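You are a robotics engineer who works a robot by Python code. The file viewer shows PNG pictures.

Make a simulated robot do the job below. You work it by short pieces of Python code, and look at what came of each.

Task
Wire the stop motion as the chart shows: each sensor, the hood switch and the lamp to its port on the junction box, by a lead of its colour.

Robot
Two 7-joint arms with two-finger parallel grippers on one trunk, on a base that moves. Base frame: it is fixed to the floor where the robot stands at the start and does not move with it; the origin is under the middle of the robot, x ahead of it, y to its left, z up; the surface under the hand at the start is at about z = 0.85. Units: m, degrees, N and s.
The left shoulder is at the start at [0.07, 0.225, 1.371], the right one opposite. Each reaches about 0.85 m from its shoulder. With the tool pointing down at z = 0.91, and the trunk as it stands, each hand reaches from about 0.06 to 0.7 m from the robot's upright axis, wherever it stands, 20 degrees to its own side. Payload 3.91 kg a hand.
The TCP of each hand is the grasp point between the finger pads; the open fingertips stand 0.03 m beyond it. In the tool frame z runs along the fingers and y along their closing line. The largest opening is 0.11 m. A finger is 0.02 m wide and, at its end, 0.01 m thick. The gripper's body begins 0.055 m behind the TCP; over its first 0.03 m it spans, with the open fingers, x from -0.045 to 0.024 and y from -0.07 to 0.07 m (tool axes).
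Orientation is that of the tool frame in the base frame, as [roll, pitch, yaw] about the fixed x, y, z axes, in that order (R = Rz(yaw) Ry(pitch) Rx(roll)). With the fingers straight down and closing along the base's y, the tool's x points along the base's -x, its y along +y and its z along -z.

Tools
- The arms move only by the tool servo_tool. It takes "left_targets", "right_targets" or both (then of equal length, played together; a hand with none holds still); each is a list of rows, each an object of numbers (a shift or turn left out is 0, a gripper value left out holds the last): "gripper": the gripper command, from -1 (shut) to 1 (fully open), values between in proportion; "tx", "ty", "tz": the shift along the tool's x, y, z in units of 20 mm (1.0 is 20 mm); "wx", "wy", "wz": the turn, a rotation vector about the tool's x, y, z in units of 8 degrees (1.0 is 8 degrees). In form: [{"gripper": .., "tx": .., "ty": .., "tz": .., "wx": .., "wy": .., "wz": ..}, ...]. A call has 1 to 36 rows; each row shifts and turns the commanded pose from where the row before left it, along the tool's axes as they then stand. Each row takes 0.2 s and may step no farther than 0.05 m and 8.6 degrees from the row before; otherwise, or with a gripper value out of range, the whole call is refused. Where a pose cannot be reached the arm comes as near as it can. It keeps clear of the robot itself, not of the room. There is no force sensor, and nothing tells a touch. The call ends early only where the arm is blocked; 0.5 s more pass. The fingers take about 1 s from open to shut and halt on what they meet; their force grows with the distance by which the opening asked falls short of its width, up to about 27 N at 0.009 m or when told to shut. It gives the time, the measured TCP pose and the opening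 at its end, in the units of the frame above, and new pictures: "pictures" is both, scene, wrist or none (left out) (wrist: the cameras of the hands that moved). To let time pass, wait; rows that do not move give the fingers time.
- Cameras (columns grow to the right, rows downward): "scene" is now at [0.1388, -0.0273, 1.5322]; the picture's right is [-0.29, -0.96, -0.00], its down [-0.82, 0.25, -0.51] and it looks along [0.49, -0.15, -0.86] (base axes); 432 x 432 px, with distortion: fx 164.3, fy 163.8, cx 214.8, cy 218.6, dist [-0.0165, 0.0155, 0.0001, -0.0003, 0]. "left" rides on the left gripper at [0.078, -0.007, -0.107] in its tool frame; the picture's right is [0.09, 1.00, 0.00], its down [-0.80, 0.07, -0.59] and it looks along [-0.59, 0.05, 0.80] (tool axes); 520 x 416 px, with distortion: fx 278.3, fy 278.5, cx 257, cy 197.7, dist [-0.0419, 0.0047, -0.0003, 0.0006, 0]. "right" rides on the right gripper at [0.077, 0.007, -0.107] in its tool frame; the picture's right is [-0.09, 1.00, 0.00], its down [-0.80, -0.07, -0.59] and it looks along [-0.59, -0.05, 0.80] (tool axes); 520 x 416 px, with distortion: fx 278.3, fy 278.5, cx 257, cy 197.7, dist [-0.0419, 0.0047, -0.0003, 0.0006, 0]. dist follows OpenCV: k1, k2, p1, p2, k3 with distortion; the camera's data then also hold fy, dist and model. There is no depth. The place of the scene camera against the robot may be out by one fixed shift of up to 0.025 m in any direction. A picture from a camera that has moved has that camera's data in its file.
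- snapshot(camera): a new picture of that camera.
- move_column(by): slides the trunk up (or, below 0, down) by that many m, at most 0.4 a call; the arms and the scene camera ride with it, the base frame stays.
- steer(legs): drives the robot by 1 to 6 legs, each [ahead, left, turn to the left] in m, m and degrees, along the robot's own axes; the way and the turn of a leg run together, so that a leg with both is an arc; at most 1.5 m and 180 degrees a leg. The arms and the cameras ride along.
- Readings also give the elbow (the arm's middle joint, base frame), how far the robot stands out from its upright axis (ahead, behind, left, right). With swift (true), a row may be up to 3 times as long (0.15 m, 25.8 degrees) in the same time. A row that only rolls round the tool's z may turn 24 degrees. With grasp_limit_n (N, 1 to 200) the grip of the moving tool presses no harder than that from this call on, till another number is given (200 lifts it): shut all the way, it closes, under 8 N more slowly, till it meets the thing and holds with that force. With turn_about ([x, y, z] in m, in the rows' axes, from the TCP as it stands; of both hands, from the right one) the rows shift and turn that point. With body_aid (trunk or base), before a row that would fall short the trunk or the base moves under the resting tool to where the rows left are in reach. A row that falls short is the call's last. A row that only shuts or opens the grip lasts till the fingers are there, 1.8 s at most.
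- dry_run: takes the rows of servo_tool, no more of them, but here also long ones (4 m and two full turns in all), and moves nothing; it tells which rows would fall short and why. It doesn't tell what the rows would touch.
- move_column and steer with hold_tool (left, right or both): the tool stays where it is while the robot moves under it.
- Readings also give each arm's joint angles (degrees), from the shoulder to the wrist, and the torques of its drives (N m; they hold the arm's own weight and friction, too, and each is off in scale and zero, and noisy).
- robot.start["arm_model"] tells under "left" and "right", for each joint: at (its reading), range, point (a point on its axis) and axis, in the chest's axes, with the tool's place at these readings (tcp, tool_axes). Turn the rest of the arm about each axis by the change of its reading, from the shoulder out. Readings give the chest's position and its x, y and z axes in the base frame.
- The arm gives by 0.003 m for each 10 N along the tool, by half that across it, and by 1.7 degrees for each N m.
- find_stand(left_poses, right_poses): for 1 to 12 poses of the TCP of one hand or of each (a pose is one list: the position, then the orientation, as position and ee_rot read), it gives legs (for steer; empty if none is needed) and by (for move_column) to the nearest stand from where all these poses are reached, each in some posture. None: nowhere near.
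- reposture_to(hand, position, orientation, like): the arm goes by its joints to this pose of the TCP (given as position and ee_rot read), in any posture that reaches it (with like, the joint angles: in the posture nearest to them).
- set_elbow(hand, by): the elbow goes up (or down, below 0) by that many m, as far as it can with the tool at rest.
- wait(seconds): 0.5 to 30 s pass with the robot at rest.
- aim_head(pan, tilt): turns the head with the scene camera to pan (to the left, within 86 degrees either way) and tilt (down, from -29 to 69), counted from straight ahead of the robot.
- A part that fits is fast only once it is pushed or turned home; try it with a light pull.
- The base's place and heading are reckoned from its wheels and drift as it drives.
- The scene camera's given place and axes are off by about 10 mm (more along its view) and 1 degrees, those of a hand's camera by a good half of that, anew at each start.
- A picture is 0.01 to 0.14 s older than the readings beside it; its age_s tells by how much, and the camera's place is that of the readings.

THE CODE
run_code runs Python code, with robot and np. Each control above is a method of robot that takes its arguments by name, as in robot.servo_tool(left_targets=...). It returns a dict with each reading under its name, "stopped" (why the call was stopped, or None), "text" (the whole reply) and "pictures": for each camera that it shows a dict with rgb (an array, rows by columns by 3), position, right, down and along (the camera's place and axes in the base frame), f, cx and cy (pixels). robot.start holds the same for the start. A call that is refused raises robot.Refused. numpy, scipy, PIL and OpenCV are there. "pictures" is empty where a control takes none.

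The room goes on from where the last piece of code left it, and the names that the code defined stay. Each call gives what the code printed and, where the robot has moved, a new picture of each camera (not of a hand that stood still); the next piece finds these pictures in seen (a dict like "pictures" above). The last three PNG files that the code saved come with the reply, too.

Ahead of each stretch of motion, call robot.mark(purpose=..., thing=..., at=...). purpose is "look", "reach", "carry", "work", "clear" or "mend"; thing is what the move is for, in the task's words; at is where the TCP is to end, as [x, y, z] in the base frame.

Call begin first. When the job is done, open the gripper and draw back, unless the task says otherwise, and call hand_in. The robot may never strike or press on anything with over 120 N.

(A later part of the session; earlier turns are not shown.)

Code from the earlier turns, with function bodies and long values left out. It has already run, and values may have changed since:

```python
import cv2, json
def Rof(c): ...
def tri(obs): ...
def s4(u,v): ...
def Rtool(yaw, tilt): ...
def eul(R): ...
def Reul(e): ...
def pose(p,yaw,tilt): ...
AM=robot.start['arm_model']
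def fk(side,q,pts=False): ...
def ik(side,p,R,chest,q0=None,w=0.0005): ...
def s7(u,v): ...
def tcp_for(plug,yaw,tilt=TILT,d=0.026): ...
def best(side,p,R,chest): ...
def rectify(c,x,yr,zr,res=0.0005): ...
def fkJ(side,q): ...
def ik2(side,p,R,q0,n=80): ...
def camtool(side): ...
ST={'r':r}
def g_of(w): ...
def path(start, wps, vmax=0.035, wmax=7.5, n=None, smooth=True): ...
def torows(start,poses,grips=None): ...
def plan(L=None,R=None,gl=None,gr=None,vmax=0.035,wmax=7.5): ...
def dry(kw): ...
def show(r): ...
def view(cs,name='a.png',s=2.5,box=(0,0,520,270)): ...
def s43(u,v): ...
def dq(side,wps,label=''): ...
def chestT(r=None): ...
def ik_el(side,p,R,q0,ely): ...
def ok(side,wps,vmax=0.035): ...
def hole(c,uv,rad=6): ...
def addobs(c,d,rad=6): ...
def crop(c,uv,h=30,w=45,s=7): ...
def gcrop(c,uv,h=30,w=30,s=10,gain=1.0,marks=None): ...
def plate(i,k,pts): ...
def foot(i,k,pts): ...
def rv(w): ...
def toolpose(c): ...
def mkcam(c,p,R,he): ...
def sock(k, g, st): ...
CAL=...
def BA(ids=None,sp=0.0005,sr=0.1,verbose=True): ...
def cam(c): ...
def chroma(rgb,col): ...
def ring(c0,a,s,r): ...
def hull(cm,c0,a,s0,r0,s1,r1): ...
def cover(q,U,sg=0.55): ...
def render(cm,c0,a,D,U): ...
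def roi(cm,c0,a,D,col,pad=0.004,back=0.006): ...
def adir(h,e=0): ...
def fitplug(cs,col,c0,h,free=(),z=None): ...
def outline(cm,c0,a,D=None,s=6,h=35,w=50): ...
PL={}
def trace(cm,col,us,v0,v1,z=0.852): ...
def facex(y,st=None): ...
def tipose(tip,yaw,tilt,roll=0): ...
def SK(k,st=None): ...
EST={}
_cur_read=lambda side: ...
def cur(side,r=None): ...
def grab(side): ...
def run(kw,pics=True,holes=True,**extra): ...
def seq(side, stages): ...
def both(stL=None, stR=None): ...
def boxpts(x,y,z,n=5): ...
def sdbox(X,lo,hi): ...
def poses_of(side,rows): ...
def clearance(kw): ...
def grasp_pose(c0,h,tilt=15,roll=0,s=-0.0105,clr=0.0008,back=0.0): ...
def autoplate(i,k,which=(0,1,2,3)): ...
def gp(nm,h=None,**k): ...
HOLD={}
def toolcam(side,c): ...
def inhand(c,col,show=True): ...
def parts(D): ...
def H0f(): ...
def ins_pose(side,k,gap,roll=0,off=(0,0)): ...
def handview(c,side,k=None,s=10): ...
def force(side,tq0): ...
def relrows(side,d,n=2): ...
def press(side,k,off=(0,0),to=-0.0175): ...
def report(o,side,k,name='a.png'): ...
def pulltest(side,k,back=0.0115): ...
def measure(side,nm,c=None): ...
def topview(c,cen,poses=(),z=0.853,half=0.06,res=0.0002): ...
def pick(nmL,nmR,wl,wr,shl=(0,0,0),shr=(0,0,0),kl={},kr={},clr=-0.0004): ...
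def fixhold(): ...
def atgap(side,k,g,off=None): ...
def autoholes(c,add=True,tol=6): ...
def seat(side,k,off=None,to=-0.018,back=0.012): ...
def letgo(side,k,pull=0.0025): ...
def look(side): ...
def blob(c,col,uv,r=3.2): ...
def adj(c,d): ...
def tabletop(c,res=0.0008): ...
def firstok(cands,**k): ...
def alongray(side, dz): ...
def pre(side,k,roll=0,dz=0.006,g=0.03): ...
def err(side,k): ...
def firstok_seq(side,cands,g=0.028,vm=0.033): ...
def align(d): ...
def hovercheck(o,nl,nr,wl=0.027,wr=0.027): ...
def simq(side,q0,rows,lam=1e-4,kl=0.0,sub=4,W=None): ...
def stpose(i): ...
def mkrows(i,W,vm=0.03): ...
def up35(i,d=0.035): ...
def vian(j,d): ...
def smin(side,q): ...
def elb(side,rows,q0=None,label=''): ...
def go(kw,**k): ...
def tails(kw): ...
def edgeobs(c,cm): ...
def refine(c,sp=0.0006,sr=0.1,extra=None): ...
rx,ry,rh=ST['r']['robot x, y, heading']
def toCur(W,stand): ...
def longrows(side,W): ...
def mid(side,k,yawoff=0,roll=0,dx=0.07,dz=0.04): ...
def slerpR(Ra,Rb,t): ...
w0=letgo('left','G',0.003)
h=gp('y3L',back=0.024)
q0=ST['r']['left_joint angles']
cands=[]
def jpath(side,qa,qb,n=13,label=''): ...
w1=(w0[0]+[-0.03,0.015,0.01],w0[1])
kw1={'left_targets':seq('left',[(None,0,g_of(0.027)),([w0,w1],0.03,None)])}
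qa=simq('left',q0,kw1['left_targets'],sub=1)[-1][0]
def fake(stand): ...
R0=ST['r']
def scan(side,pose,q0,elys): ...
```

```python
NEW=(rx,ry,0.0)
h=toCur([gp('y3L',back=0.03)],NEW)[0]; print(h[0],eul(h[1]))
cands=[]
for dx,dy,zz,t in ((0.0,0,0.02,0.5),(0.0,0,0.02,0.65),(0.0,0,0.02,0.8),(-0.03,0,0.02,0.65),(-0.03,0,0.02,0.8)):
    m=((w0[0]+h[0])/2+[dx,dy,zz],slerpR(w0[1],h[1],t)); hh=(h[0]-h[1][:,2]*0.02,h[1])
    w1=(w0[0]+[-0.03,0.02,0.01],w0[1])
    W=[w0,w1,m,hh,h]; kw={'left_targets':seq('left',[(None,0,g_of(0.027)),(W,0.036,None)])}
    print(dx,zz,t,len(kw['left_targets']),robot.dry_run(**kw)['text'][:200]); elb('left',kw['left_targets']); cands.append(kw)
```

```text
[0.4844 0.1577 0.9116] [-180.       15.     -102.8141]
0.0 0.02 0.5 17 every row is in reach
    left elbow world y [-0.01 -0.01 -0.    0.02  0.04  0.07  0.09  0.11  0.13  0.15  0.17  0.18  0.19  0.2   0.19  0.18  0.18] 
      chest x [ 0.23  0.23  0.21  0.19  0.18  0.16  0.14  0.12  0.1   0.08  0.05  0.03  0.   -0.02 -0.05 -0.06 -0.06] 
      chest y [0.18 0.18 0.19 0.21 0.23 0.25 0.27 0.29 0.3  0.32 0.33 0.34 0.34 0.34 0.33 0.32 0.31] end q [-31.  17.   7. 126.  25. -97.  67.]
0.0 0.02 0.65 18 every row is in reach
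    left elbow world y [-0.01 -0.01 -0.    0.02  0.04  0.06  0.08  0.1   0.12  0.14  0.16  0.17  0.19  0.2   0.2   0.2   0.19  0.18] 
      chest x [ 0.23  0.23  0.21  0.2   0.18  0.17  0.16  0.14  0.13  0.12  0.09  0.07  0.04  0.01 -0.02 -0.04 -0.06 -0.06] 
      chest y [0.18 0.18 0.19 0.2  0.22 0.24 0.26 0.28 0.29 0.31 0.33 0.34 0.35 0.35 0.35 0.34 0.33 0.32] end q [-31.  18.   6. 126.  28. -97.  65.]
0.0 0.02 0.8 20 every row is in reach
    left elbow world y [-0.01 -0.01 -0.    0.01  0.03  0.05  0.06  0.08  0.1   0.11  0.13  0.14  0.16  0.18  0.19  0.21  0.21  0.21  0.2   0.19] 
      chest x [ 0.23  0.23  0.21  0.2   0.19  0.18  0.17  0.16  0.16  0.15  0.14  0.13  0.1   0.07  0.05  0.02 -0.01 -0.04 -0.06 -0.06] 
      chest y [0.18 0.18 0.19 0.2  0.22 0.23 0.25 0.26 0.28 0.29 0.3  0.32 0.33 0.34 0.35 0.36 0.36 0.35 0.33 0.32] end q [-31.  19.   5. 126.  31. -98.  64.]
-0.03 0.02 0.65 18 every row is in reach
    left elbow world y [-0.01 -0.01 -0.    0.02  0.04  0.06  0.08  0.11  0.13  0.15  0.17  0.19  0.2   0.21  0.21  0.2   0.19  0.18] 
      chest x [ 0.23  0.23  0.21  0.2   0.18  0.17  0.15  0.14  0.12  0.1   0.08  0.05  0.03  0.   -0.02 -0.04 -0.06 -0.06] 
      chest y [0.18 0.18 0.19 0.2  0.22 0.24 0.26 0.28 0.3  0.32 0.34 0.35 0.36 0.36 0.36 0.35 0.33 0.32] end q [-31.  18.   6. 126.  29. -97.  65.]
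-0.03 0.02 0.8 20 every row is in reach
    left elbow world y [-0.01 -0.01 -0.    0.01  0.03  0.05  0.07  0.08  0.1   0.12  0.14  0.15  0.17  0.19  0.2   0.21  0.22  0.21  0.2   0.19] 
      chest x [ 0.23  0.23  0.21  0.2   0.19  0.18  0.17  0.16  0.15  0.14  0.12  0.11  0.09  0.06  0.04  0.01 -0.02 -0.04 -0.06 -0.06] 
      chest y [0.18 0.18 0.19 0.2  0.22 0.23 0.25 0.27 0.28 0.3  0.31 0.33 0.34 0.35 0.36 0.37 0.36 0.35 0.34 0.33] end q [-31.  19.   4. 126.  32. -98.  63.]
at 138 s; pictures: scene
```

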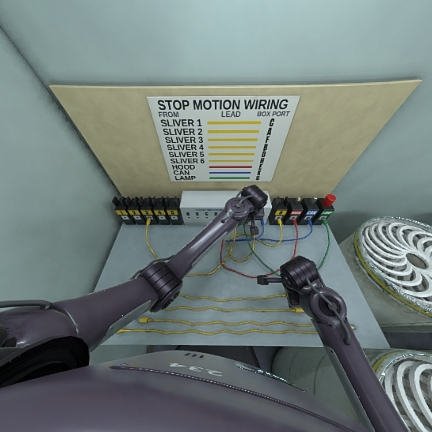

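```python
robot.mark(purpose='reach',thing='yellow lead (left plug), after letting go of the green plug in port G',at=[float(v) for v in h[0]])
o=go(cands[0])
cR0=grab('right'); measure('right','y3R',cR0); measure('right','y4R',cR0)
```

```text
left elbow y: max 0.197 end 0.178
  clear left {('body', 'box'): (np.float64(0.0188), 0), ('body', 'fork'): (np.float64(0.0151), 0)}
  hands 0.073
DRY every row is in reach
t 143.3 stopped None
  left [0.4828, 0.1584, 0.9134] [179.7, 15.0, -103.0] w 0.0269 q [-31.0, 15.4, 8.4, 127.0, 19.9, -97.7, 70.1] el [0.1179, 0.1727, 1.0672]
  right [0.3996, -0.3999, 0.9086] [-179.7, 14.9, 88.7] w 0.0272 q [-16.4, 16.5, -17.3, 123.1, -17.0, -105.8, 116.9] el [0.056, -0.4403, 1.0402]
  pic left 82
  est left [0.4832 0.1581 0.9139] tip [0.4847 0.1657 0.8849]
y3R [ 0.4019 -0.4222  0.857 ] -87.8 rms 0.074 moved [-0.3  1.6  0. ] 3.6
y4R [ 0.3526 -0.4391  0.857 ] -93.1 rms 0.202 moved [-0.8  4.5 -0. ] -1.8
at 143 s; pictures: scene, left, a.png
```

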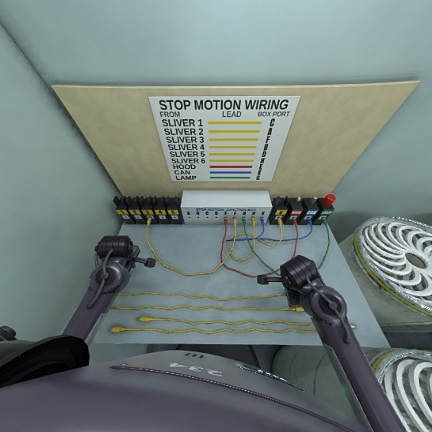

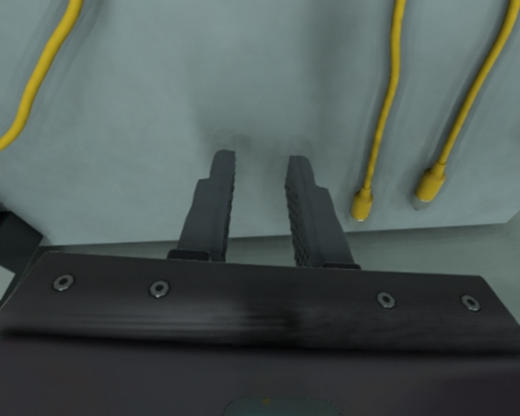

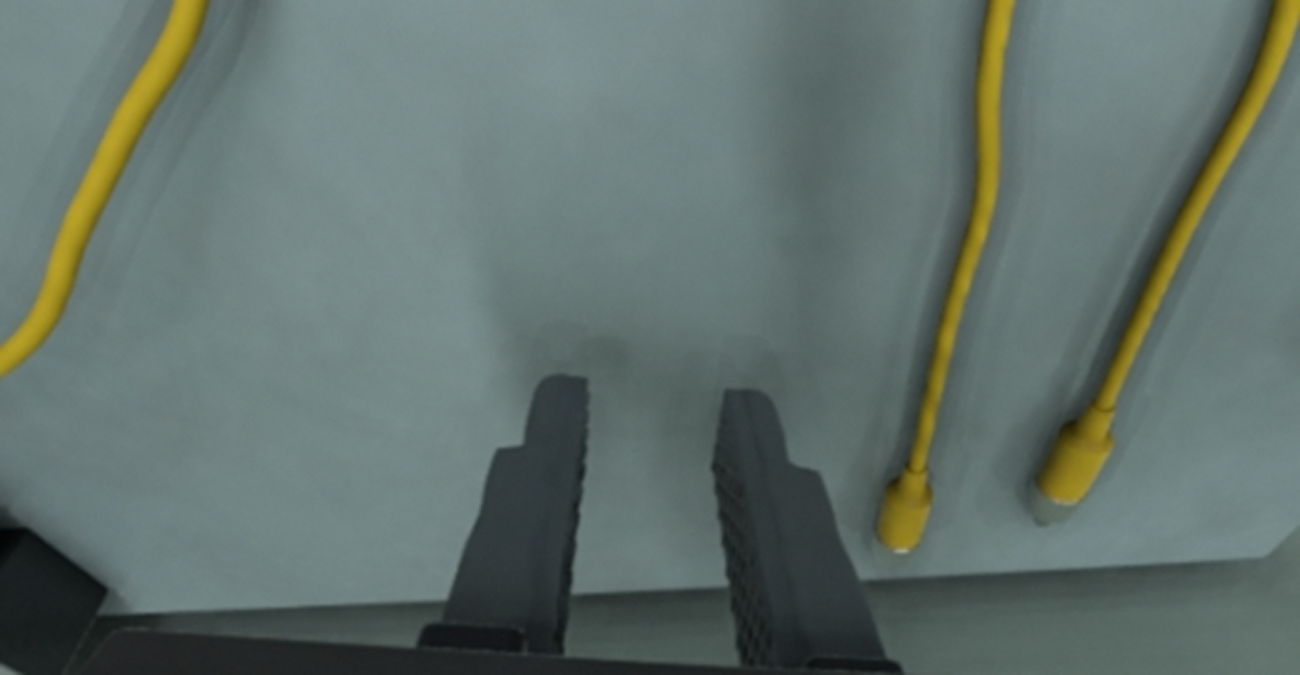

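```python
sc0=robot.snapshot(camera='scene')['pictures']['scene']; r_before=ST['r']
PLb={k:(v[0].copy(),v[1]) for k,v in PL.items()}
measure('left','y3L',o['left']); measure('left','y4L',o['left']); PLb={k:(v[0].copy(),v[1]) for k,v in PL.items()}
robot.mark(purpose='reach',thing='yellow lead (left plug): base turned square to the table so that ports A to D are in reach',at=[float(v) for v in gp('y3L',back=0.03)[0]])
r=robot.steer(legs=[[0,0,12.1]],hold_tool='right'); ST['r']=r; EST.clear(); show(r); print(r['robot x, y, heading'],r['chest position'],r['stopped'])
STAND=2; CAL['st'][2]=CAL['st'][1].copy()
oo={'left':grab('left'),'right':grab('right')}
hovercheck(oo,'y3L','y3R')
for s,nm in(('left','y4L'),('right','y4R')): measure(s,nm,oo[s])
view(list(oo.values()))
```

```text
y3L [0.4148 0.2541 0.857 ] 89.0 rms 0.123 moved [ 0.5 -0.4  0. ] -0.3
y4L [0.3692 0.2349 0.857 ] 88.6 rms 0.089 moved [0.2 0.  0. ] -0.1
t 145.5 stopped None
  left [0.4092, 0.2302, 0.913] [179.7, 15.0, -90.4] w 0.0269 q [-30.8, 15.4, 8.4, 126.9, 19.9, -97.7, 70.0] el [0.0537, 0.17, 1.0664]
  right [0.4023, -0.3993, 0.9101] [-179.5, 14.7, 89.2] w 0.0272 q [-30.1, 16.3, -4.4, 130.3, -11.4, -102.3, 114.1] el [0.0596, -0.4491, 1.0639]
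[0.1184, -0.1417, 0.3] [0.1167, -0.1413, 1.326] None
y3L [0.414 0.254 0.857] 89.0 rms 0.063 moved [-0.8 -0.2 -0. ] -0.0
y3R [ 0.4029 -0.4227  0.857 ] -87.4 rms 0.074 moved [ 1.  -0.5  0. ] 0.3
y4L [0.3686 0.2346 0.857 ] 88.9 rms 0.057 moved [-0.6 -0.3 -0. ] 0.3
y4R [ 0.3534 -0.4403  0.857 ] -93.1 rms 0.19 moved [ 0.8 -1.2  0. ] -0.1
at 146 s; pictures: scene, left, b.png, a.png
```

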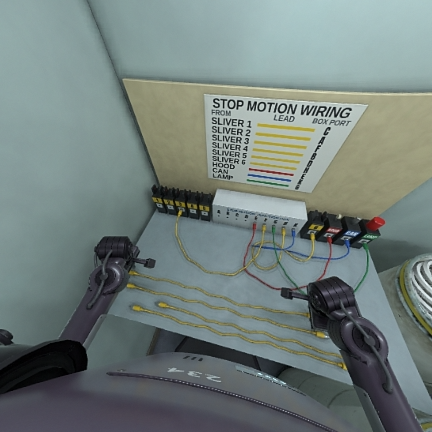

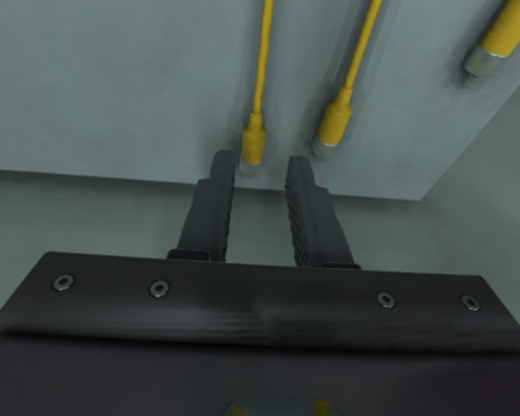

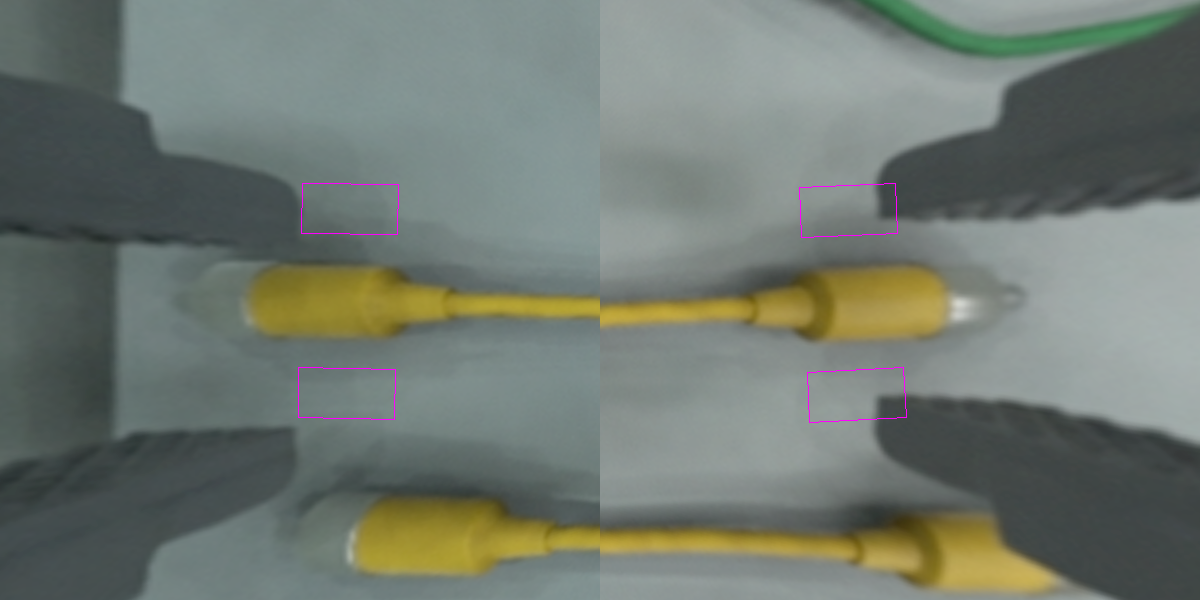

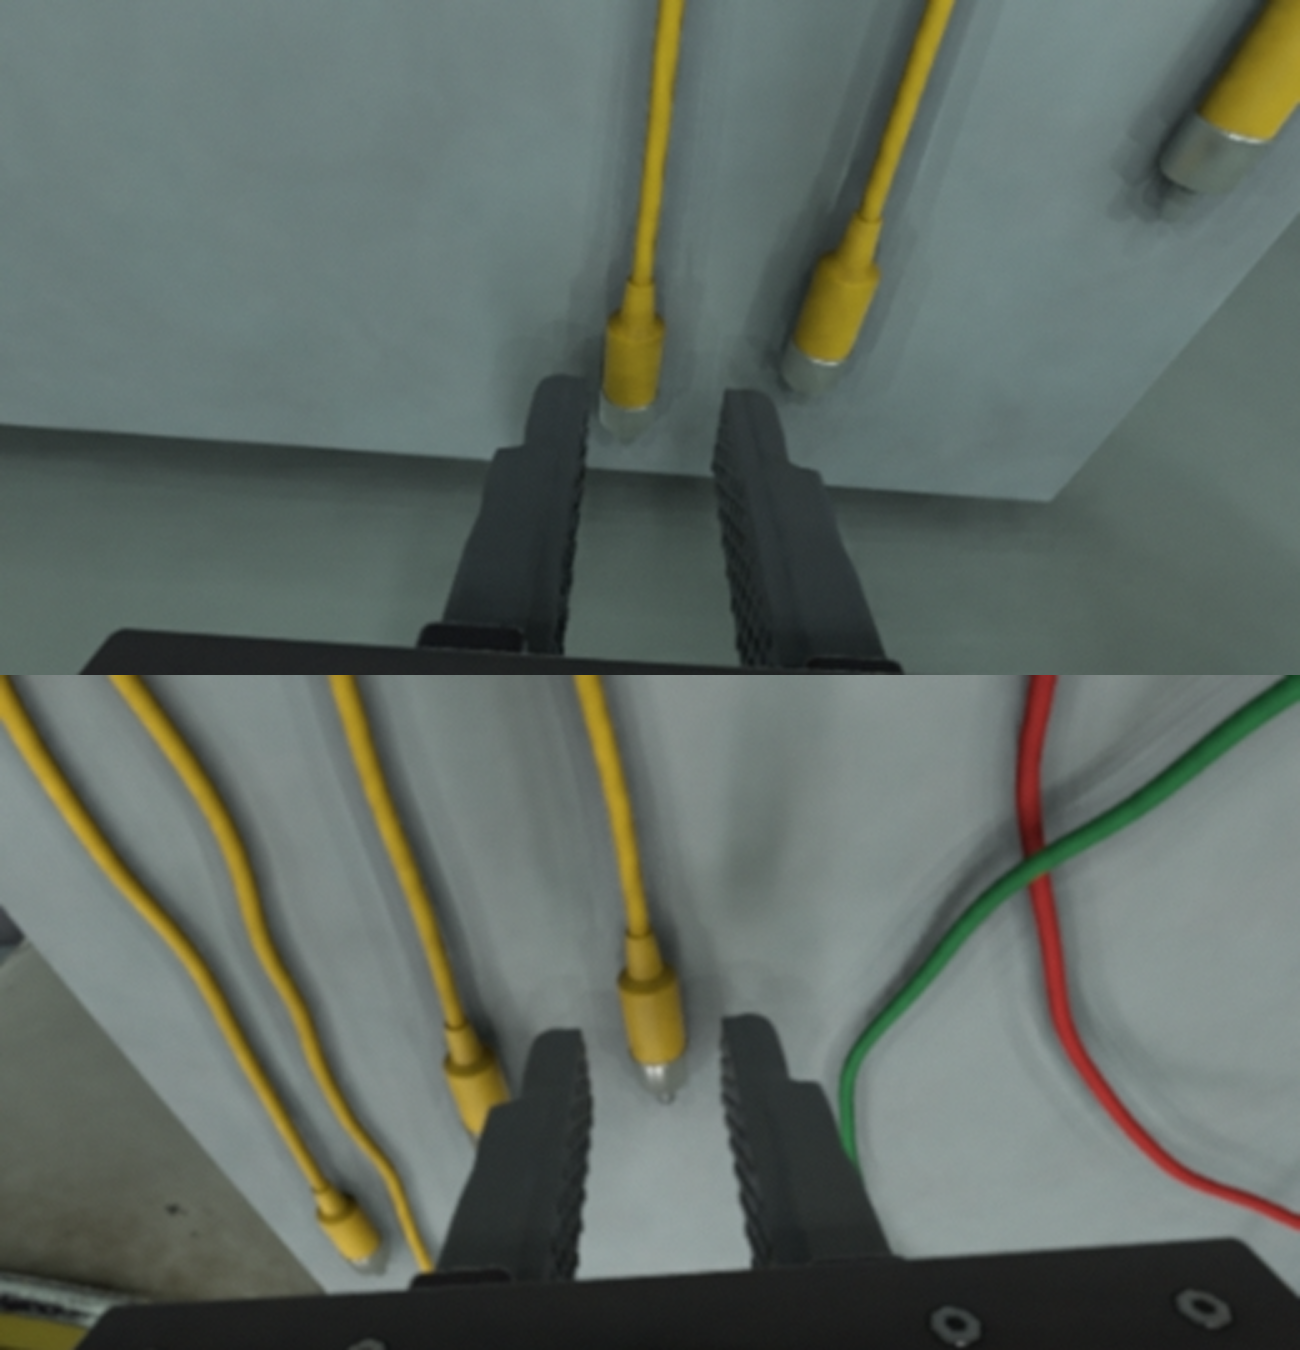

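```python
CAL['st'][2]=CAL['st'][1]+np.array([0.0003,0.0002,np.radians(0.13)]); NV=adir(np.radians(H0f())); print(H0f())
rx,ry,rh=ST['r']['robot x, y, heading']
def carry(side,k,nm,start,roll=0,yawm=0.5,frac=0.5,dx=0.0,dy=0.0,zc=0.985,yaw2=0):
    # start: grasp pose -> lift -> mid -> over the socket -> pre
    p0,R0_=start; a=pre(side,k,roll); sg=1 if side=='left' else -1
    lift=(p0+[0.01,-sg*0.012,0.045],R0_)
    far=(a[0][0]+[-0.035,0,0.035],rv([0,0,np.radians(yaw2)])@a[0][1])
    m=lift[0]+(far[0]-lift[0])*frac+[dx,dy,0]; m[2]=zc
    return [lift,(m,slerpR(R0_,far[1],yawm)),far]+a
gL,gR=gp('y3L',clr=0),gp('y3R',clr=0)
for roll,yaw2,ym,dx in((0,0,0.5,0),(0,0,0.5,0.03),(0,-15,0.5,0.03),(-6,0,0.5,0.03),(6,0,0.5,0.03),(0,0,0.35,0.05)):
    WL=[gL]+carry('left','2','y3L',gL,yawm=0.5)+[ins_pose('left','2',-0.018)]
    WR=[gR]+carry('right','A','y3R',gR,roll=roll,yaw2=yaw2,yawm=ym,dx=dx)+[ins_pose('right','A',-0.018,roll)]
    kw=plan(L=WL,R=WR,vmax=0.033); print(roll,yaw2,ym,dx,len(kw['left_targets']),robot.dry_run(**kw)['text'][:300]); elb('right',kw['right_targets'])
elb('left',kw['left_targets']); clearance(kw)
```

```text
-1.1045304881139562
0 0 0.5 0 19 left hand would fall short: row 12, 13, 14, 15 (row 12: the arm would meet the robot's body; short by 0.008 m and 4.0 degrees; another posture of the arm reaches the last pose; with body_aid the robot looks for a place from which the rows are in reach)
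right hand would fall short: row 16, 17, 18, 19
    right elbow world y [-0.46 -0.45 -0.45 -0.44 -0.44 -0.43 -0.41 -0.39 -0.39 -0.38 -0.36 -0.34 -0.33 -0.31 -0.29 -0.29 -0.29 -0.28 -0.28] 
      chest x [-0.06 -0.06 -0.05 -0.02  0.    0.02  0.05  0.07  0.1   0.12  0.13  0.15  0.17  0.18  0.2   0.22  0.23  0.26  0.27] 
      chest y [0.31 0.31 0.3  0.3  0.3  0.28 0.27 0.25 0.25 0.24 0.22 0.2  0.18 0.17 0.15 0.15 0.15 0.14 0.14] end q [ 41. -15. -36.  53. -26. -82.  65.]
0 0 0.5 0.03 20 left hand would fall short: row 13, 14, 15, 16 (row 13: the arm would meet the robot's body; short by 0.015 m and 7.0 degrees; another posture of the arm reaches the last pose; with body_aid the robot looks for a place from which the rows are in reach)
right hand would fall short: row 16, 17, 18, 19
    right elbow world y [-0.46 -0.45 -0.45 -0.44 -0.44 -0.43 -0.41 -0.4  -0.38 -0.37 -0.35 -0.34 -0.33 -0.31 -0.3  -0.29 -0.28 -0.29 -0.28 -0.28] 
      chest x [-0.06 -0.06 -0.05 -0.02  0.    0.02  0.05  0.07  0.09  0.11  0.13  0.14  0.16  0.17  0.19  0.21  0.22  0.24  0.26  0.27] 
      chest y [0.31 0.31 0.3  0.3  0.29 0.28 0.27 0.26 0.24 0.23 0.21 0.2  0.19 0.17 0.16 0.14 0.14 0.15 0.14 0.14] end q [ 42. -15. -36.  52. -31. -81.  70.]
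0 -15 0.5 0.03 20 left hand would fall short: row 13, 14, 15, 16 (row 13: the arm would meet the robot's body; short by 0.015 m and 7.0 degrees; another posture of the arm reaches the last pose; with body_aid the robot looks for a place from which the rows are in reach)
right hand would fall short: row 16, 18, 19, 20
    right elbow world y [-0.46 -0.45 -0.45 -0.44 -0.43 -0.42 -0.41 -0.42 -0.42 -0.4  -0.38 -0.36 -0.34 -0.32 -0.3  -0.29 -0.29 -0.29 -0.28 -0.27] 
      chest x [-0.06 -0.06 -0.05 -0.02  0.01  0.03  0.06  0.09  0.12  0.14  0.16  0.17  0.18  0.2   0.21  0.22  0.22  0.23  0.25  0.26] 
      chest y [0.31 0.31 0.3  0.3  0.29 0.28 0.27 0.28 0.28 0.26 0.24 0.22 0.2  0.18 0.16 0.15 0.15 0.15 0.14 0.13] end q [ 39. -15. -36.  55. -18. -83.  58.]
-6 0 0.5 0.03 20 left hand would fall short: row 13, 14, 15, 16 (row 13: the arm would meet the robot's body; short by 0.015 m and 7.0 degrees; another posture of the arm reaches the last pose; with body_aid the robot looks for a place from which the rows are in reach)
right hand would fall short: row 10 (row 10: jo
    right elbow world y [-0.46 -0.45 -0.45 -0.44 -0.44 -0.43 -0.41 -0.44 -0.43 -0.41 -0.39 -0.37 -0.35 -0.33 -0.31 -0.29 -0.28 -0.28 -0.27 -0.26] 
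      chest x [-0.06 -0.06 -0.05 -0.02  0.    0.03  0.05  0.1   0.12  0.15  0.16  0.18  0.19  0.2   0.21  0.22  0.23  0.24  0.26  0.27] 
      chest y [0.31 0.31 0.3  0.3  0.3  0.29 0.27 0.3  0.29 0.27 0.25 0.23 0.21 0.19 0.17 0.15 0.14 0.14 0.13 0.12] end q [ 42. -17. -40.  49. -12. -85.  55.]
6 0 0.5 0.03 19 left hand would fall short: row 12, 13, 14, 15 (row 12: the arm would meet the robot's body; short by 0.008 m and 4.0 degrees; another posture of the arm reaches the last pose; with body_aid the robot looks for a place from which the rows are in reach)
right hand would fall short: row 15, 16, 17, 18
    right elbow world y [-0.46 -0.45 -0.45 -0.44 -0.43 -0.42 -0.41 -0.39 -0.38 -0.36 -0.35 -0.33 -0.32 -0.31 -0.29 -0.29 -0.29 -0.29 -0.28] 
      chest x [-0.06 -0.06 -0.05 -0.02  0.    0.03  0.05  0.07  0.09  0.11  0.13  0.14  0.16  0.17  0.19  0.21  0.22  0.25  0.26] 
      chest y [0.31 0.31 0.3  0.3  0.29 0.28 0.27 0.25 0.23 0.22 0.21 0.19 0.18 0.16 0.15 0.15 0.15 0.15 0.14] end q [ 38. -13. -32.  57. -31. -79.  68.]
0 0 0.35 0.05 22 left hand would fall short: row 14, 15, 16, 17 (row 14: the arm would meet the robot's body; short by 0.013 m and 6.0 degrees; another posture of the arm reaches the last pose; with body_aid the robot looks for a place from which the rows are in reach)
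right hand would fall short: row 18, 20, 21, 22
    right elbow world y [-0.46 -0.45 -0.45 -0.44 -0.43 -0.42 -0.41 -0.43 -0.42 -0.4  -0.39 -0.37 -0.36 -0.35 -0.33 -0.32 -0.31 -0.29 -0.29 -0.29 -0.28 -0.27] 
      chest x [-0.06 -0.06 -0.05 -0.02  0.01  0.03  0.06  0.1   0.13  0.15  0.16  0.17  0.18  0.18  0.19  0.19  0.2   0.21  0.22  0.23  0.25  0.26] 
      chest y [0.31 0.31 0.3  0.3  0.29 0.28 0.27 0.29 0.28 0.26 0.25 0.23 0.22 0.21 0.19 0.18 0.17 0.15 0.15 0.15 0.14 0.13] end q [ 39. -15. -36.  55. -17. -83.  57.]
    left elbow world y [0.16 0.16 0.17 0.18 0.17 0.17 0.16 0.15 0.14 0.14 0.13 0.12 0.11 0.1  0.09 0.08 0.07 0.07 0.08 0.09 0.1  0.1 ] 
      chest x [-0.06 -0.06 -0.05 -0.05 -0.04 -0.03 -0.01 -0.    0.01  0.03  0.04  0.05  0.07  0.08  0.1   0.11  0.13  0.14  0.15  0.17  0.18  0.19] 
      chest y [0.31 0.3  0.31 0.32 0.31 0.31 0.3  0.29 0.29 0.28 0.27 0.26 0.25 0.24 0.23 0.22 0.21 0.21 0.22 0.23 0.24 0.24] end q [ 21.   1.  17.  84.  -8. -89. -10.]
  clear left {('body', 'fork'): (np.float64(0.0023), 21)}
  clear right {('body', 'box'): (np.float64(0.0151), 21), ('body', 'fork'): (np.float64(-0.0001), 21)}
  hands 0.114
at 146 s; pictures: scene
```

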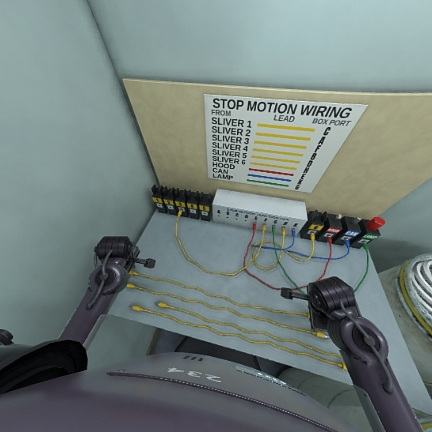

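```python
import re,time
def carry2(side,k,start,P):
    p0,R0_=start; roll=P.get('roll',0); a=pre(side,k,roll); sg=1 if side=='left' else -1
    lift=(p0+[0.01,-sg*0.012,0.045],R0_)
    far=(a[0][0]+[-0.035,P.get('fy',0),0.035],rv([0,0,np.radians(P.get('yaw2',0))])@rv([np.radians(P.get('roll2',0)),0,0])@a[0][1])
    m=lift[0]+(far[0]-lift[0])*0.5+[P.get('dx',0),P.get('dy',0),0]; m[2]=P.get('zc',0.985)
    Rm=rv([np.radians(P.get('rm',0)),np.radians(P.get('pm',0)),0])@slerpR(R0_,far[1],P.get('ym',0.5))
    return [lift,(m,Rm),far]+a
def sim(side,rows):
    o_=simq(side,ST['r'][side+'_joint angles'],rows,sub=1); cp,cR=chestT(); E=np.array([e for q,e in o_]); Q=np.array([q for q,e in o_]); rg=np.array(AM[side]['range'])
    return Q,E,(E-cp)@cR,np.minimum(Q-rg[:,0],rg[:,1]-Q)
def trial(side,W,vm=0.033):
    kw=plan(**{side[0].upper():W},vmax=vm); t=robot.dry_run(**kw)['text']; return kw,t,sim(side,kw[side+'_targets'])
for P in [{},{'dy':0.03},{'ym':0.3},{'ym':0.7},{'rm':-10},{'rm':10},{'pm':10},{'pm':-10},{'roll':-5},{'roll':5},{'zc':1.02},{'yaw2':20},{'dy':0.03,'fy':0.02}]:
    kw,t,(Q,E,C,M)=trial('left',[gL]+carry2('left','2',gL,P)+[ins_pose('left','2',-0.018,P.get('roll',0))])
    j=np.argmin(np.abs(C[:,0]-0.1)); print(P,len(Q),t[:95],'| y@0.1 %.3f'%C[j,1],np.round(Q[j]),'max %.3f'%E[:,1].max(),np.round(Q[-1]))
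for P in [{},{'roll':-3},{'roll':-6},{'roll':-9},{'ym':0.3},{'ym':0.7},{'rm':-10},{'rm':10},{'pm':10},{'pm':-10},{'zc':1.02},{'yaw2':-20},{'yaw2':20}]:
    kw,t,(Q,E,C,M)=trial('right',[gR]+carry2('right','A',gR,P)+[ins_pose('right','A',-0.018,P.get('roll',0))])
    print(P,len(Q),t[28:130],'|',np.round(C[-4],2),np.round(Q[-1]),np.round(M.min(0)))
```

```text
{} 19 left hand would fall short: row 12, 13, 14, 15 (row 12: the arm would meet the robot's body; sh | y@0.1 0.228 [   2.   -1.   17.  114.   -4. -100.    2.] max 0.176 [ 21.   1.  17.  84.  -8. -89. -10.]
{'dy': 0.03} 19 left hand would fall short: row 12, 13, 14, 15 (row 12: the arm would meet the robot's body; sh | y@0.1 0.227 [   3.   -1.   19.  114.   -4. -100.    0.] max 0.176 [ 21.   1.  17.  84.  -8. -89. -10.]
{'ym': 0.3} 19 left hand would fall short: row 13, 14, 15 (row 13: the arm would meet the robot's body; short  | y@0.1 0.230 [   3.   -0.   17.  112.   -5. -100.    4.] max 0.176 [ 21.   1.  17.  84. -10. -89.  -9.]
{'ym': 0.7} 19 left hand would fall short: row 11, 12, 13, 14, 15 (row 11: the arm would meet the robot's body | y@0.1 0.216 [   3.   -3.   20.  114.   -5. -100.   -7.] max 0.176 [ 21.   1.  16.  84.  -7. -89. -11.]
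{'rm': -10} 19 left hand would fall short: row 9, 11, 12, 13, 14, 15 (row 9: the arm would meet the robot's bo | y@0.1 0.215 [   2.   -4.   20.  116.    1. -104.    3.] max 0.175 [ 21.   1.  16.  84.  -7. -89. -11.]
{'rm': 10} 19 left hand would fall short: row 13, 14, 15 (row 13: the arm would meet the robot's body; short  | y@0.1 0.227 [  4.  -1.  18. 112.  -9. -99.  -1.] max 0.198 [ 21.   1.  17.  84. -11. -89.  -8.]
{'pm': 10} 19 left hand would fall short: row 11, 12, 13, 14, 15 (row 11: the arm would meet the robot's body | y@0.1 0.242 [   3.    2.   15.  112.   -4. -104.    4.] max 0.176 [ 21.   1.  17.  84.  -8. -89. -10.]
{'pm': -10} 19 left hand would fall short: row 13, 14, 15 (row 13: the arm would meet the robot's body; short  | y@0.1 0.208 [  5.  -5.  21. 112.  -9. -98.  -4.] max 0.176 [ 21.   1.  17.  84. -10. -89.  -8.]
{'roll': -5} 19 left hand would fall short: row 11, 12, 13, 14, 15 (row 11: the arm would meet the robot's body | y@0.1 0.206 [   4.   -5.   22.  114.   -3. -101.   -3.] max 0.176 [ 23.  -2.  23.  82.  -7. -91. -16.]
{'roll': 5} 19 left hand would fall short: row 13, 14, 15 (row 13: the arm would meet the robot's body; short  | y@0.1 0.244 [  3.   2.  14. 112.  -8. -99.   1.] max 0.176 [ 19.   5.  10.  85. -10. -88.  -4.]
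{'zc': 1.02} 19 left hand would fall short: row 11, 12, 13, 14, 15 (row 11: the arm would meet the robot's body | y@0.1 0.233 [   3.    0.   16.  115.   -1. -103.    1.] max 0.176 [ 21.   1.  16.  84.  -6. -89. -12.]
{'yaw2': 20} 17 every row is in reach | y@0.1 0.255 [   2.    5.   12.  112.   -1. -101.   18.] max 0.176 [ 21.   1.  17.  84. -12. -89.  -7.]
{'dy': 0.03, 'fy': 0.02} 19 left hand would fall short: row 11, 12, 13, 14, 15 (row 11: the arm would meet the robot's body | y@0.1 0.226 [   4.   -2.   22.  112.   -5. -100.   -3.] max 0.176 [ 21.   1.  17.  84.  -8. -89. -10.]
{} 19  row 16, 17, 18, 19 (row 16: the arm would meet the robot's body; short by 0.028 m and 3.0 degrees; an | [ 0.22 -0.15 -0.25] [ 41. -15. -36.  53. -26. -82.  65.] [ 35.   8. 109.  12.  56.   0.  58.]
{'roll': -3} 19  row 15, 17, 18, 19 (row 15: the arm would meet the robot's body; short by 0.02 m and 4.0 degrees; ano | [ 0.22 -0.15 -0.24] [ 40. -16. -38.  52. -14. -84.  55.] [ 35.   7. 104.  12.  62.   0.  58.]
{'roll': -6} 20  row 8, 9, 10 (row 8: joint 6 at its end (1 is at the shoulder); short by 0.006 m and 1.0 degrees; no  | [ 0.23 -0.14 -0.24] [ 42. -17. -40.  50. -10. -85.  53.] [35.  6. 99. 12. 65.  0. 58.]
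{'roll': -9} 20  row 8, 9, 10 (row 8: joint 6 at its end (1 is at the shoulder); short by 0.027 m and 6.0 degrees; no  | [ 0.24 -0.14 -0.23] [ 44. -19. -43.  47.  -7. -86.  51.] [35.  4. 98. 12. 65.  0. 58.]
{'ym': 0.3} 21  row 7, 8, 9 (row 7: joint 6 at its end (1 is at the shoulder); short by 0.005 m and 1.0 degrees; anot | [ 0.21 -0.15 -0.25] [ 38. -16. -36.  55. -13. -83.  53.] [ 35.   7. 102.  12.  45.   0.  52.]
{'ym': 0.7} 21  row 18, 19, 20, 21 (row 18: the arm would meet the robot's body; short by 0.028 m and 2.0 degrees; an | [ 0.22 -0.14 -0.25] [ 41. -15. -36.  53. -29. -81.  68.] [ 35.   8. 110.  12.  51.   4.  58.]
{'rm': -10} 19  row 7, 8, 9 (row 7: joint 6 at its end (1 is at the shoulder); short by 0.032 m and 7.0 degrees; anot | [ 0.21 -0.15 -0.25] [ 37. -17. -36.  56.   1. -83.  40.] [35.  6. 66. 12. 15.  0. 58.]
{'rm': 10} 19  row 16, 17, 18, 19 (row 16: the arm would meet the robot's body; short by 0.028 m and 3.0 degrees; an | [ 0.22 -0.14 -0.25] [ 41. -15. -36.  53. -29. -81.  68.] [ 35.   8. 110.  12.  51.   6.  58.]
{'pm': 10} 19  row 7, 8, 9 (row 7: joint 6 at its end (1 is at the shoulder); short by 0.033 m and 7.0 degrees; anot | [ 0.22 -0.15 -0.25] [ 36. -19. -37.  55.  13. -83.  29.] [35.  4. 95. 12. 14.  1. 58.]
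{'pm': -10} 19  row 16, 17, 18, 19 (row 16: the arm would meet the robot's body; short by 0.027 m and 3.0 degrees; an | [ 0.22 -0.14 -0.24] [ 43. -15. -36.  51. -33. -81.  73.] [ 35.   8. 110.  12.  46.   6.  58.]
{'zc': 1.02} 20  row 7, 8, 9, 10 (row 7: joint 6 at its end (1 is at the shoulder); short by 0.007 m and 1.0 degrees;  | [ 0.22 -0.15 -0.25] [ 40. -15. -36.  54. -21. -82.  61.] [35.  8. 86. 12. 34.  1. 58.]
{'yaw2': -20} 21  row 9 (row 9: joint 6 at its end (1 is at the shoulder); short by 0.032 m and 5.0 degrees; another po | [ 0.22 -0.15 -0.24] [ 38. -16. -36.  55. -11. -83.  51.] [35.  7. 99. 12. 65.  0. 58.]
{'yaw2': 20} 22  row 17, 20, 21, 22 (row 17: the arm would meet the robot's body; short by 0.028 m and 7.0 degrees; an | [ 0.22 -0.15 -0.24] [ 41. -15. -36.  53. -27. -82.  66.] [ 35.   8. 110.  12.  43.   2.  58.]
at 146 s; pictures: scene
```

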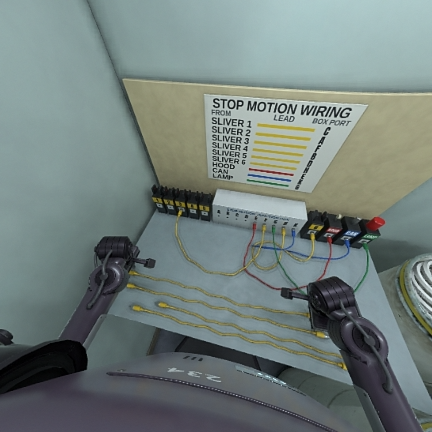

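```python
def camgap(side,q):
    a,B,J,pt=fkJ(side,q); c=a+B@np.array([0.078,-0.007 if side=='left' else 0.007,-0.107]); u=J[3:,4]; v=c-pt[4]
    return np.linalg.norm(v-u*(v@u))
for P in [{},{'ym':0.3},{'ym':0.7},{'rm':-10},{'pm':10},{'pm':-10},{'roll':5},{'zc':1.02},{'yaw2':20},{'yaw2':10},{'yaw2':30}]:
    kw,t,(Q,E,C,M)=trial('left',[gL]+carry2('left','2',gL,P)+[ins_pose('left','2',-0.018,P.get('roll',0))])
    bad=[int(x) for x in re.findall(r'\d+',t.split('(')[0])] if 'every' not in t else []
    print(P,' '.join('%s%d/%d'%('*' if j+1 in bad else '',Q[j,5],Q[j,6]) for j in range(6,len(Q))))
    print('      ',' '.join('%s%d'%('*' if j+1 in bad else '',camgap('left',Q[j])*1000) for j in range(6,len(Q))))
```

```text
{} -102/45 -102/38 -103/30 -102/23 -101/16 *-100/9 *-100/2 *-99/-4 *-99/-11 -96/-12 -92/-11 -90/-10 -89/-9
       60 53 46 38 31 *24 *19 *16 *17 15 10 7 6
{'ym': 0.3} -106/47 -105/40 -103/33 -102/25 -101/18 -100/11 *-100/3 *-99/-3 *-99/-9 -96/-11 -92/-10 -90/-8 -89/-8
       62 55 48 40 33 26 *19 *16 *17 15 9 6 5
{'ym': 0.7} -99/43 -99/36 -99/28 -100/20 *-100/12 *-101/5 *-100/0 *-100/-6 *-99/-12 -96/-13 -92/-12 -90/-11 -89/-11
       60 51 43 35 *27 *22 *18 *17 *18 16 12 9 8
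{'rm': -10} -103/35 -104/26 *-106/18 -106/12 *-105/7 *-103/2 *-102/-2 *-101/-7 *-100/-12 -97/-13 -92/-12 -90/-11 -89/-11
       50 42 *35 31 *26 *22 *19 *18 *19 17 12 9 8
{'pm': 10} -109/44 -111/38 -113/31 -111/25 *-108/18 *-106/11 *-104/4 *-102/-3 *-100/-10 -97/-12 -92/-11 -90/-10 -89/-10
       59 54 49 43 *37 *30 *23 *19 *18 16 11 8 7
{'pm': -10} -93/45 -92/37 -91/28 -92/21 -93/14 -95/7 *-96/1 *-97/-4 *-99/-9 -97/-11 -92/-9 -90/-8 -89/-8
       63 54 44 34 26 19 *14 *14 *16 15 9 5 4
{'roll': 5} -102/47 -103/41 -104/34 -103/27 -101/21 -100/14 *-99/7 *-99/1 *-98/-4 -95/-6 -91/-4 -89/-3 -88/-3
       63 56 50 43 36 29 *22 *17 *14 11 5 2 1
{'zc': 1.02} -106/44 -107/37 -109/29 -107/22 *-105/15 *-104/7 *-102/0 *-101/-6 *-100/-12 -96/-14 -92/-13 -90/-12 -89/-11
       59 52 46 39 *32 *26 *20 *18 *19 17 12 10 9
{'yaw2': 20} -104/45 -104/38 -103/31 -101/24 -100/17 -99/11 -97/4 -94/-2 -92/-8 -90/-7 -89/-6
       60 53 46 39 32 25 17 10 8 4 3
{'yaw2': 10} -103/46 -103/39 -104/33 -102/26 -101/19 -100/12 *-99/6 *-99/0 -96/-5 -92/-10 -90/-8 -89/-8
       62 55 48 41 34 27 *21 *16 11 9 6 5
{'yaw2': 30} -106/45 -104/39 -102/32 -101/26 -99/19 -97/12 -95/5 -94/0 -92/-7 -90/-5 -89/-5
       61 54 48 41 34 25 17 10 7 3 2
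at 146 s; pictures: scene
```

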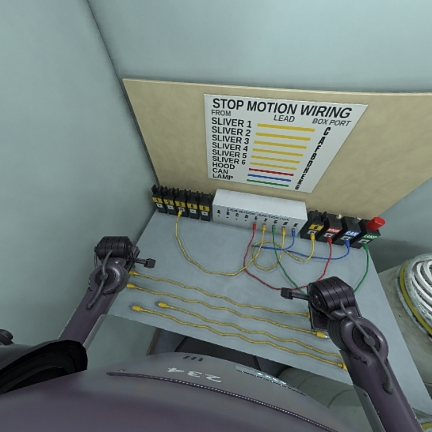

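```python
def cmarg(Q): return (Q[:,5]+95+0.03*Q[:,6]**2)
def carry2(side,k,start,P):
    p0,R0_=start; roll=P.get('roll',0); a=pre(side,k,roll); sg=1 if side=='left' else -1
    lift=(p0+[0.01,-sg*0.012,0.045],R0_); d=np.radians
    Rf=rv([0,0,d(P.get('yaw2',0))])@rv([d(P.get('roll2',0)),d(P.get('pf',0)),0])@a[0][1]
    tip=a[0][0]+0.03*a[0][1][:,2]+[-P.get('fx',0.035),P.get('fy',0),P.get('fz',0.035)]
    far=(tip-0.03*Rf[:,2],Rf)
    m=lift[0]+(far[0]-lift[0])*0.5+[P.get('dx',0),P.get('dy',0),0]; m[2]=P.get('zc',0.98)
    Rm=rv([d(P.get('rm',0)),d(P.get('pm',0)),0])@slerpR(R0_,far[1],P.get('ym',0.5))
    return [lift,(m,Rm),far]+a
for P in [{'yaw2':20,'pf':-6,'pm':-3},{'yaw2':15,'pf':-8,'pm':-5},{'yaw2':25,'pf':-5},{'yaw2':10,'pf':-8,'pm':-8}]:
    kw,t,(Q,E,C,M)=trial('left',[gL]+carry2('left','2',gL,P)+[ins_pose('left','2',-0.018,P.get('roll',0))])
    print(P,len(Q),t[:60],'cam margin %.1f'%cmarg(Q).min(),'max %.3f'%E[:,1].max(),np.round(Q[-1]))
import itertools
for roll,pm,rm,ym,yaw2 in itertools.product((0,-3,-6),(-5,-12),(0,),(0.5,0.65),(0,-15)):
    P=dict(roll=roll,pm=pm,rm=rm,ym=ym,yaw2=yaw2)
    kw,t,(Q,E,C,M)=trial('right',[gR]+carry2('right','A',gR,P)+[ins_pose('right','A',-0.018,P.get('roll',0))])
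    print(list(P.values()),len(Q),t[11:110].replace('would fall short','').replace('the arm would meet',''),'|',np.round(Q[-4]),np.round(M.min(0)[[1,5]]))
```

```text
{'yaw2': 20, 'pf': -6, 'pm': -3} 18 every row is in reach cam margin 2.4 max 0.177 [ 21.   2.  18.  83. -14. -89.  -5.]
{'yaw2': 15, 'pf': -8, 'pm': -5} 18 every row is in reach cam margin 3.2 max 0.178 [ 21.   2.  18.  83. -15. -89.  -5.]
{'yaw2': 25, 'pf': -5} 18 every row is in reach cam margin 2.2 max 0.178 [ 21.   2.  18.  83. -15. -89.  -5.]
{'yaw2': 10, 'pf': -8, 'pm': -8} 18 every row is in reach cam margin 3.5 max 0.177 [ 21.   2.  18.  83. -15. -89.  -4.]
[0, -5, 0, 0.5, 0] 19 : row 16, 17, 18, 19 (row 16:  the robot's body; short by 0.028 m | [ 29. -13. -35.  74. -37. -95.  75.] [8. 4.]
[0, -5, 0, 0.5, -15] 20 : row 16, 17, 18, 19, 20 (row 16:  the robot's body; short by 0.0 | [ 31. -14. -37.  71. -36. -94.  82.] [8. 2.]
[0, -5, 0, 0.65, 0] 20 : row 17, 18, 19, 20 (row 17:  the robot's body; short by 0.028 m | [ 29. -13. -36.  75. -35. -95.  74.] [8. 7.]
[0, -5, 0, 0.65, -15] 20 : row 16, 17, 18, 19, 20 (row 16:  the robot's body; short by 0.0 | [ 31. -13. -37.  71. -34. -94.  81.] [8. 5.]
[0, -12, 0, 0.5, 0] 19 : row 16, 17, 18, 19 (row 16:  the robot's body; short by 0.028 m | [ 29. -14. -35.  74. -39. -95.  77.] [8. 8.]
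[0, -12, 0, 0.5, -15] 20 : row 16, 17, 18, 19, 20 (row 16:  the robot's body; short by 0.0 | [ 31. -14. -36.  70. -38. -94.  84.] [8. 6.]
[0, -12, 0, 0.65, 0] 21 : row 18, 19, 20, 21 (row 18:  the robot's body; short by 0.027 m | [ 29. -13. -35.  73. -37. -94.  76.] [ 8. 10.]
[0, -12, 0, 0.65, -15] 20 : row 16, 17, 18, 19, 20 (row 16:  the robot's body; short by 0.0 | [ 31. -14. -37.  71. -37. -94.  83.] [8. 8.]
[-3, -5, 0, 0.5, 0] 19 : row 16, 17, 18, 19 (row 16:  the robot's body; short by 0.019 m | [ 31. -14. -37.  72. -37. -96.  76.] [7. 3.]
[-3, -5, 0, 0.5, -15] 20 : row 16, 18, 19, 20 (row 16:  the robot's body; short by 0.02 m  | [ 33. -15. -38.  68. -36. -96.  83.] [7. 1.]
[-3, -5, 0, 0.65, 0] 20 : row 17, 18, 19, 20 (row 17:  the robot's body; short by 0.018 m | [ 31. -14. -37.  72. -35. -96.  75.] [7. 5.]
[-3, -5, 0, 0.65, -15] 20 : row 16, 18, 19, 20 (row 16:  the robot's body; short by 0.02 m  | [ 33. -14. -38.  68. -34. -96.  82.] [7. 3.]
[-3, -12, 0, 0.5, 0] 19 : row 16, 17, 18, 19 (row 16:  the robot's body; short by 0.019 m | [ 31. -14. -37.  72. -39. -96.  78.] [7. 7.]
[-3, -12, 0, 0.5, -15] 20 : row 16, 17, 18, 19, 20 (row 16:  the robot's body; short by 0.0 | [ 33. -15. -38.  68. -37. -96.  84.] [7. 5.]
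[-3, -12, 0, 0.65, 0] 21 : row 18, 19, 20, 21 (row 18:  the robot's body; short by 0.027 m | [ 31. -14. -37.  71. -37. -96.  77.] [7. 8.]
[-3, -12, 0, 0.65, -15] 20 : row 16, 17, 18, 19, 20 (row 16:  the robot's body; short by 0.0 | [ 33. -15. -38.  68. -36. -96.  83.] [7. 7.]
[-6, -5, 0, 0.5, 0] 19 : row 16, 17, 18, 19 (row 16:  the robot's body; short by 0.019 m | [ 32. -15. -39.  70. -37. -98.  77.] [6. 1.]
[-6, -5, 0, 0.5, -15] 20 : row 16, 18, 19, 20 (row 16:  the robot's body; short by 0.02 m  | [ 33. -14. -44.  68. -16. -97.  68.] [6. 0.]
[-6, -5, 0, 0.65, 0] 21 : row 18, 19, 20, 21 (row 18:  the robot's body; short by 0.027 m | [ 33. -15. -39.  69. -35. -97.  76.] [6. 3.]
[-6, -5, 0, 0.65, -15] 20 : row 16, 18, 19, 20 (row 16:  the robot's body; short by 0.02 m  | [ 35. -15. -39.  65. -34. -97.  82.] [6. 1.]
[-6, -12, 0, 0.5, 0] 19 : row 16, 17, 18, 19 (row 16:  the robot's body; short by 0.019 m | [ 33. -15. -38.  69. -39. -98.  79.] [6. 5.]
[-6, -12, 0, 0.5, -15] 20 : row 16, 19 (row 16:  the robot's body; short by 0.02 m and 4.0  | [ 35. -16. -39.  65. -37. -97.  85.] [6. 3.]
[-6, -12, 0, 0.65, 0] 21 : row 18, 19, 20, 21 (row 18:  the robot's body; short by 0.027 m | [ 33. -15. -39.  69. -37. -97.  78.] [6. 7.]
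[-6, -12, 0, 0.65, -15] 20 : row 16, 19 (row 16:  the robot's body; short by 0.02 m and 3.0  | [ 35. -16. -39.  65. -36. -97.  84.] [6. 5.]
at 146 s; pictures: scene
```

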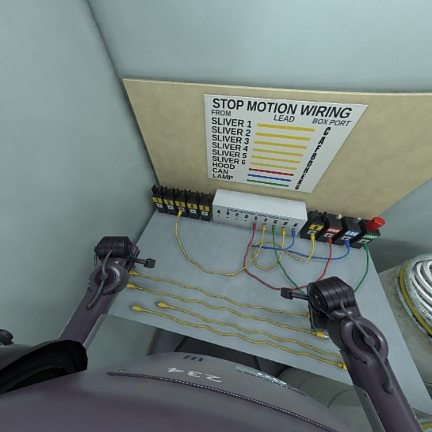

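```python
def swivel(side,q,dz,steps=40):
    q=np.array(q,float); a0,B0,J,pt=fkJ(side,q); z0=pt[3][2]
    for i in range(2000):
        a,B,J,pt=fkJ(side,q); nv=np.linalg.svd(J)[2][-1]
        dzq=fkJ(side,q+nv*0.1)[3][3][2]-pt[3][2]; nv=nv*np.sign(dzq)*np.sign(dz)
        if (pt[3][2]-z0)*np.sign(dz)>=abs(dz): break
        e=np.r_[a0-a,cv2.Rodrigues(B0@B.T)[0][:,0]]; q=q+nv*0.5+np.degrees(np.linalg.pinv(J)@e)
    return q
qR=np.array(ST['r']['right_joint angles'])
for dz in (0.005,0.01,0.02,0.03,0.05):
    q1=swivel('right',qR,dz); print(dz,np.round(q1),np.round(fkJ('right',q1)[3][3],3))
    for P in (dict(pm=-8,ym=0.6),dict(pm=-12,ym=0.6,pf=-6)):
        kw=plan(R=[gR]+carry2('right','A',gR,P)+[ins_pose('right','A',-0.018)],vmax=0.033)
        Q=np.array([q for q,e in simq('right',q1,kw['right_targets'],sub=1)]); rg=np.array(AM['right']['range']); M=np.minimum(Q-rg[:,0],rg[:,1]-Q)
        print('     ',np.round(Q[-4]),np.round(Q[-1]),np.round(M.min(0)),'cam',np.round(cmarg(Q).min()),np.round(fkJ('right',Q[-4])[3][3],3))
```

```text
0.005 [ -30.   21.   -8.  130.   -1. -102.  109.] [-0.055 -0.327 -0.254]
      [ 29. -13. -37.  75. -30. -94.  70.] [ 41. -15. -36.  53. -27. -82.  66.] [ 35.   8. 109.  12.  54.   8.  63.] cam 144.0 [ 0.22  -0.145 -0.246]
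      [ 29. -10. -40.  77. -35. -92.  77.] [ 42. -15. -36.  52. -32. -81.  71.] [ 35.   8. 103.  12.  49.  10.  60.] cam 165.0 [ 0.223 -0.157 -0.247]
0.01 [ -29.   25.  -12.  130.    8. -102.  105.] [-0.048 -0.346 -0.249]
      [ 28. -13. -38.  76. -23. -94.  64.] [ 40. -15. -36.  54. -22. -82.  61.] [ 36.   8. 107.  12.  61.   8.  68.] cam 124.0 [ 0.218 -0.147 -0.248]
      [ 29. -10. -41.  78. -29. -92.  72.] [ 41. -15. -36.  53. -27. -82.  66.] [ 36.   8. 100.  12.  55.  10.  63.] cam 144.0 [ 0.221 -0.159 -0.249]
0.02 [ -25.   33.  -21.  130.   28. -103.   96.] [-0.025 -0.38  -0.239]
      [ 28. -12. -41.  77. -11. -94.  55.] [ 38. -16. -36.  55. -11. -83.  51.] [ 39.   7. 101.  12.  56.   8.  75.] cam 90.0 [ 0.215 -0.149 -0.25 ]
      [ 28.  -9. -43.  79. -17. -92.  62.] [ 39. -15. -36.  55. -17. -83.  57.] [39.  8. 93. 12. 56. 10. 70.] cam 108.0 [ 0.217 -0.161 -0.252]
0.03 [ -20.   40.  -30.  129.   45. -105.   89.] [ 0.004 -0.407 -0.229]
      [ 27. -12. -43.  77.   0. -94.  46.] [ 37. -17. -36.  56.  -1. -83.  42.] [45.  6. 95. 13. 39.  7. 82.] cam 63.0 [ 0.214 -0.15  -0.251]
      [ 27.  -9. -45.  79.  -6. -92.  54.] [ 38. -16. -36.  56.  -8. -83.  48.] [45.  7. 86. 13. 39.  8. 76.] cam 81.0 [ 0.215 -0.162 -0.254]
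0.05 [  -5.   49.  -49.  127.   69. -109.   80.] [ 0.062 -0.439 -0.209]
      [ 28. -12. -47.  76.  18. -94.  31.] [ 36. -19. -37.  55.  14. -83.  28.] [59.  4. 83. 15. 12.  4. 90.] cam 30.0 [ 0.216 -0.147 -0.249]
      [ 27.  -9. -49.  79.  11. -92.  40.] [ 36. -18. -37.  56.   7. -83.  34.] [59.  5. 75. 14. 12.  4. 84.] cam 46.0 [ 0.214 -0.161 -0.254]
at 146 s; pictures: none, as the robot has not moved
```

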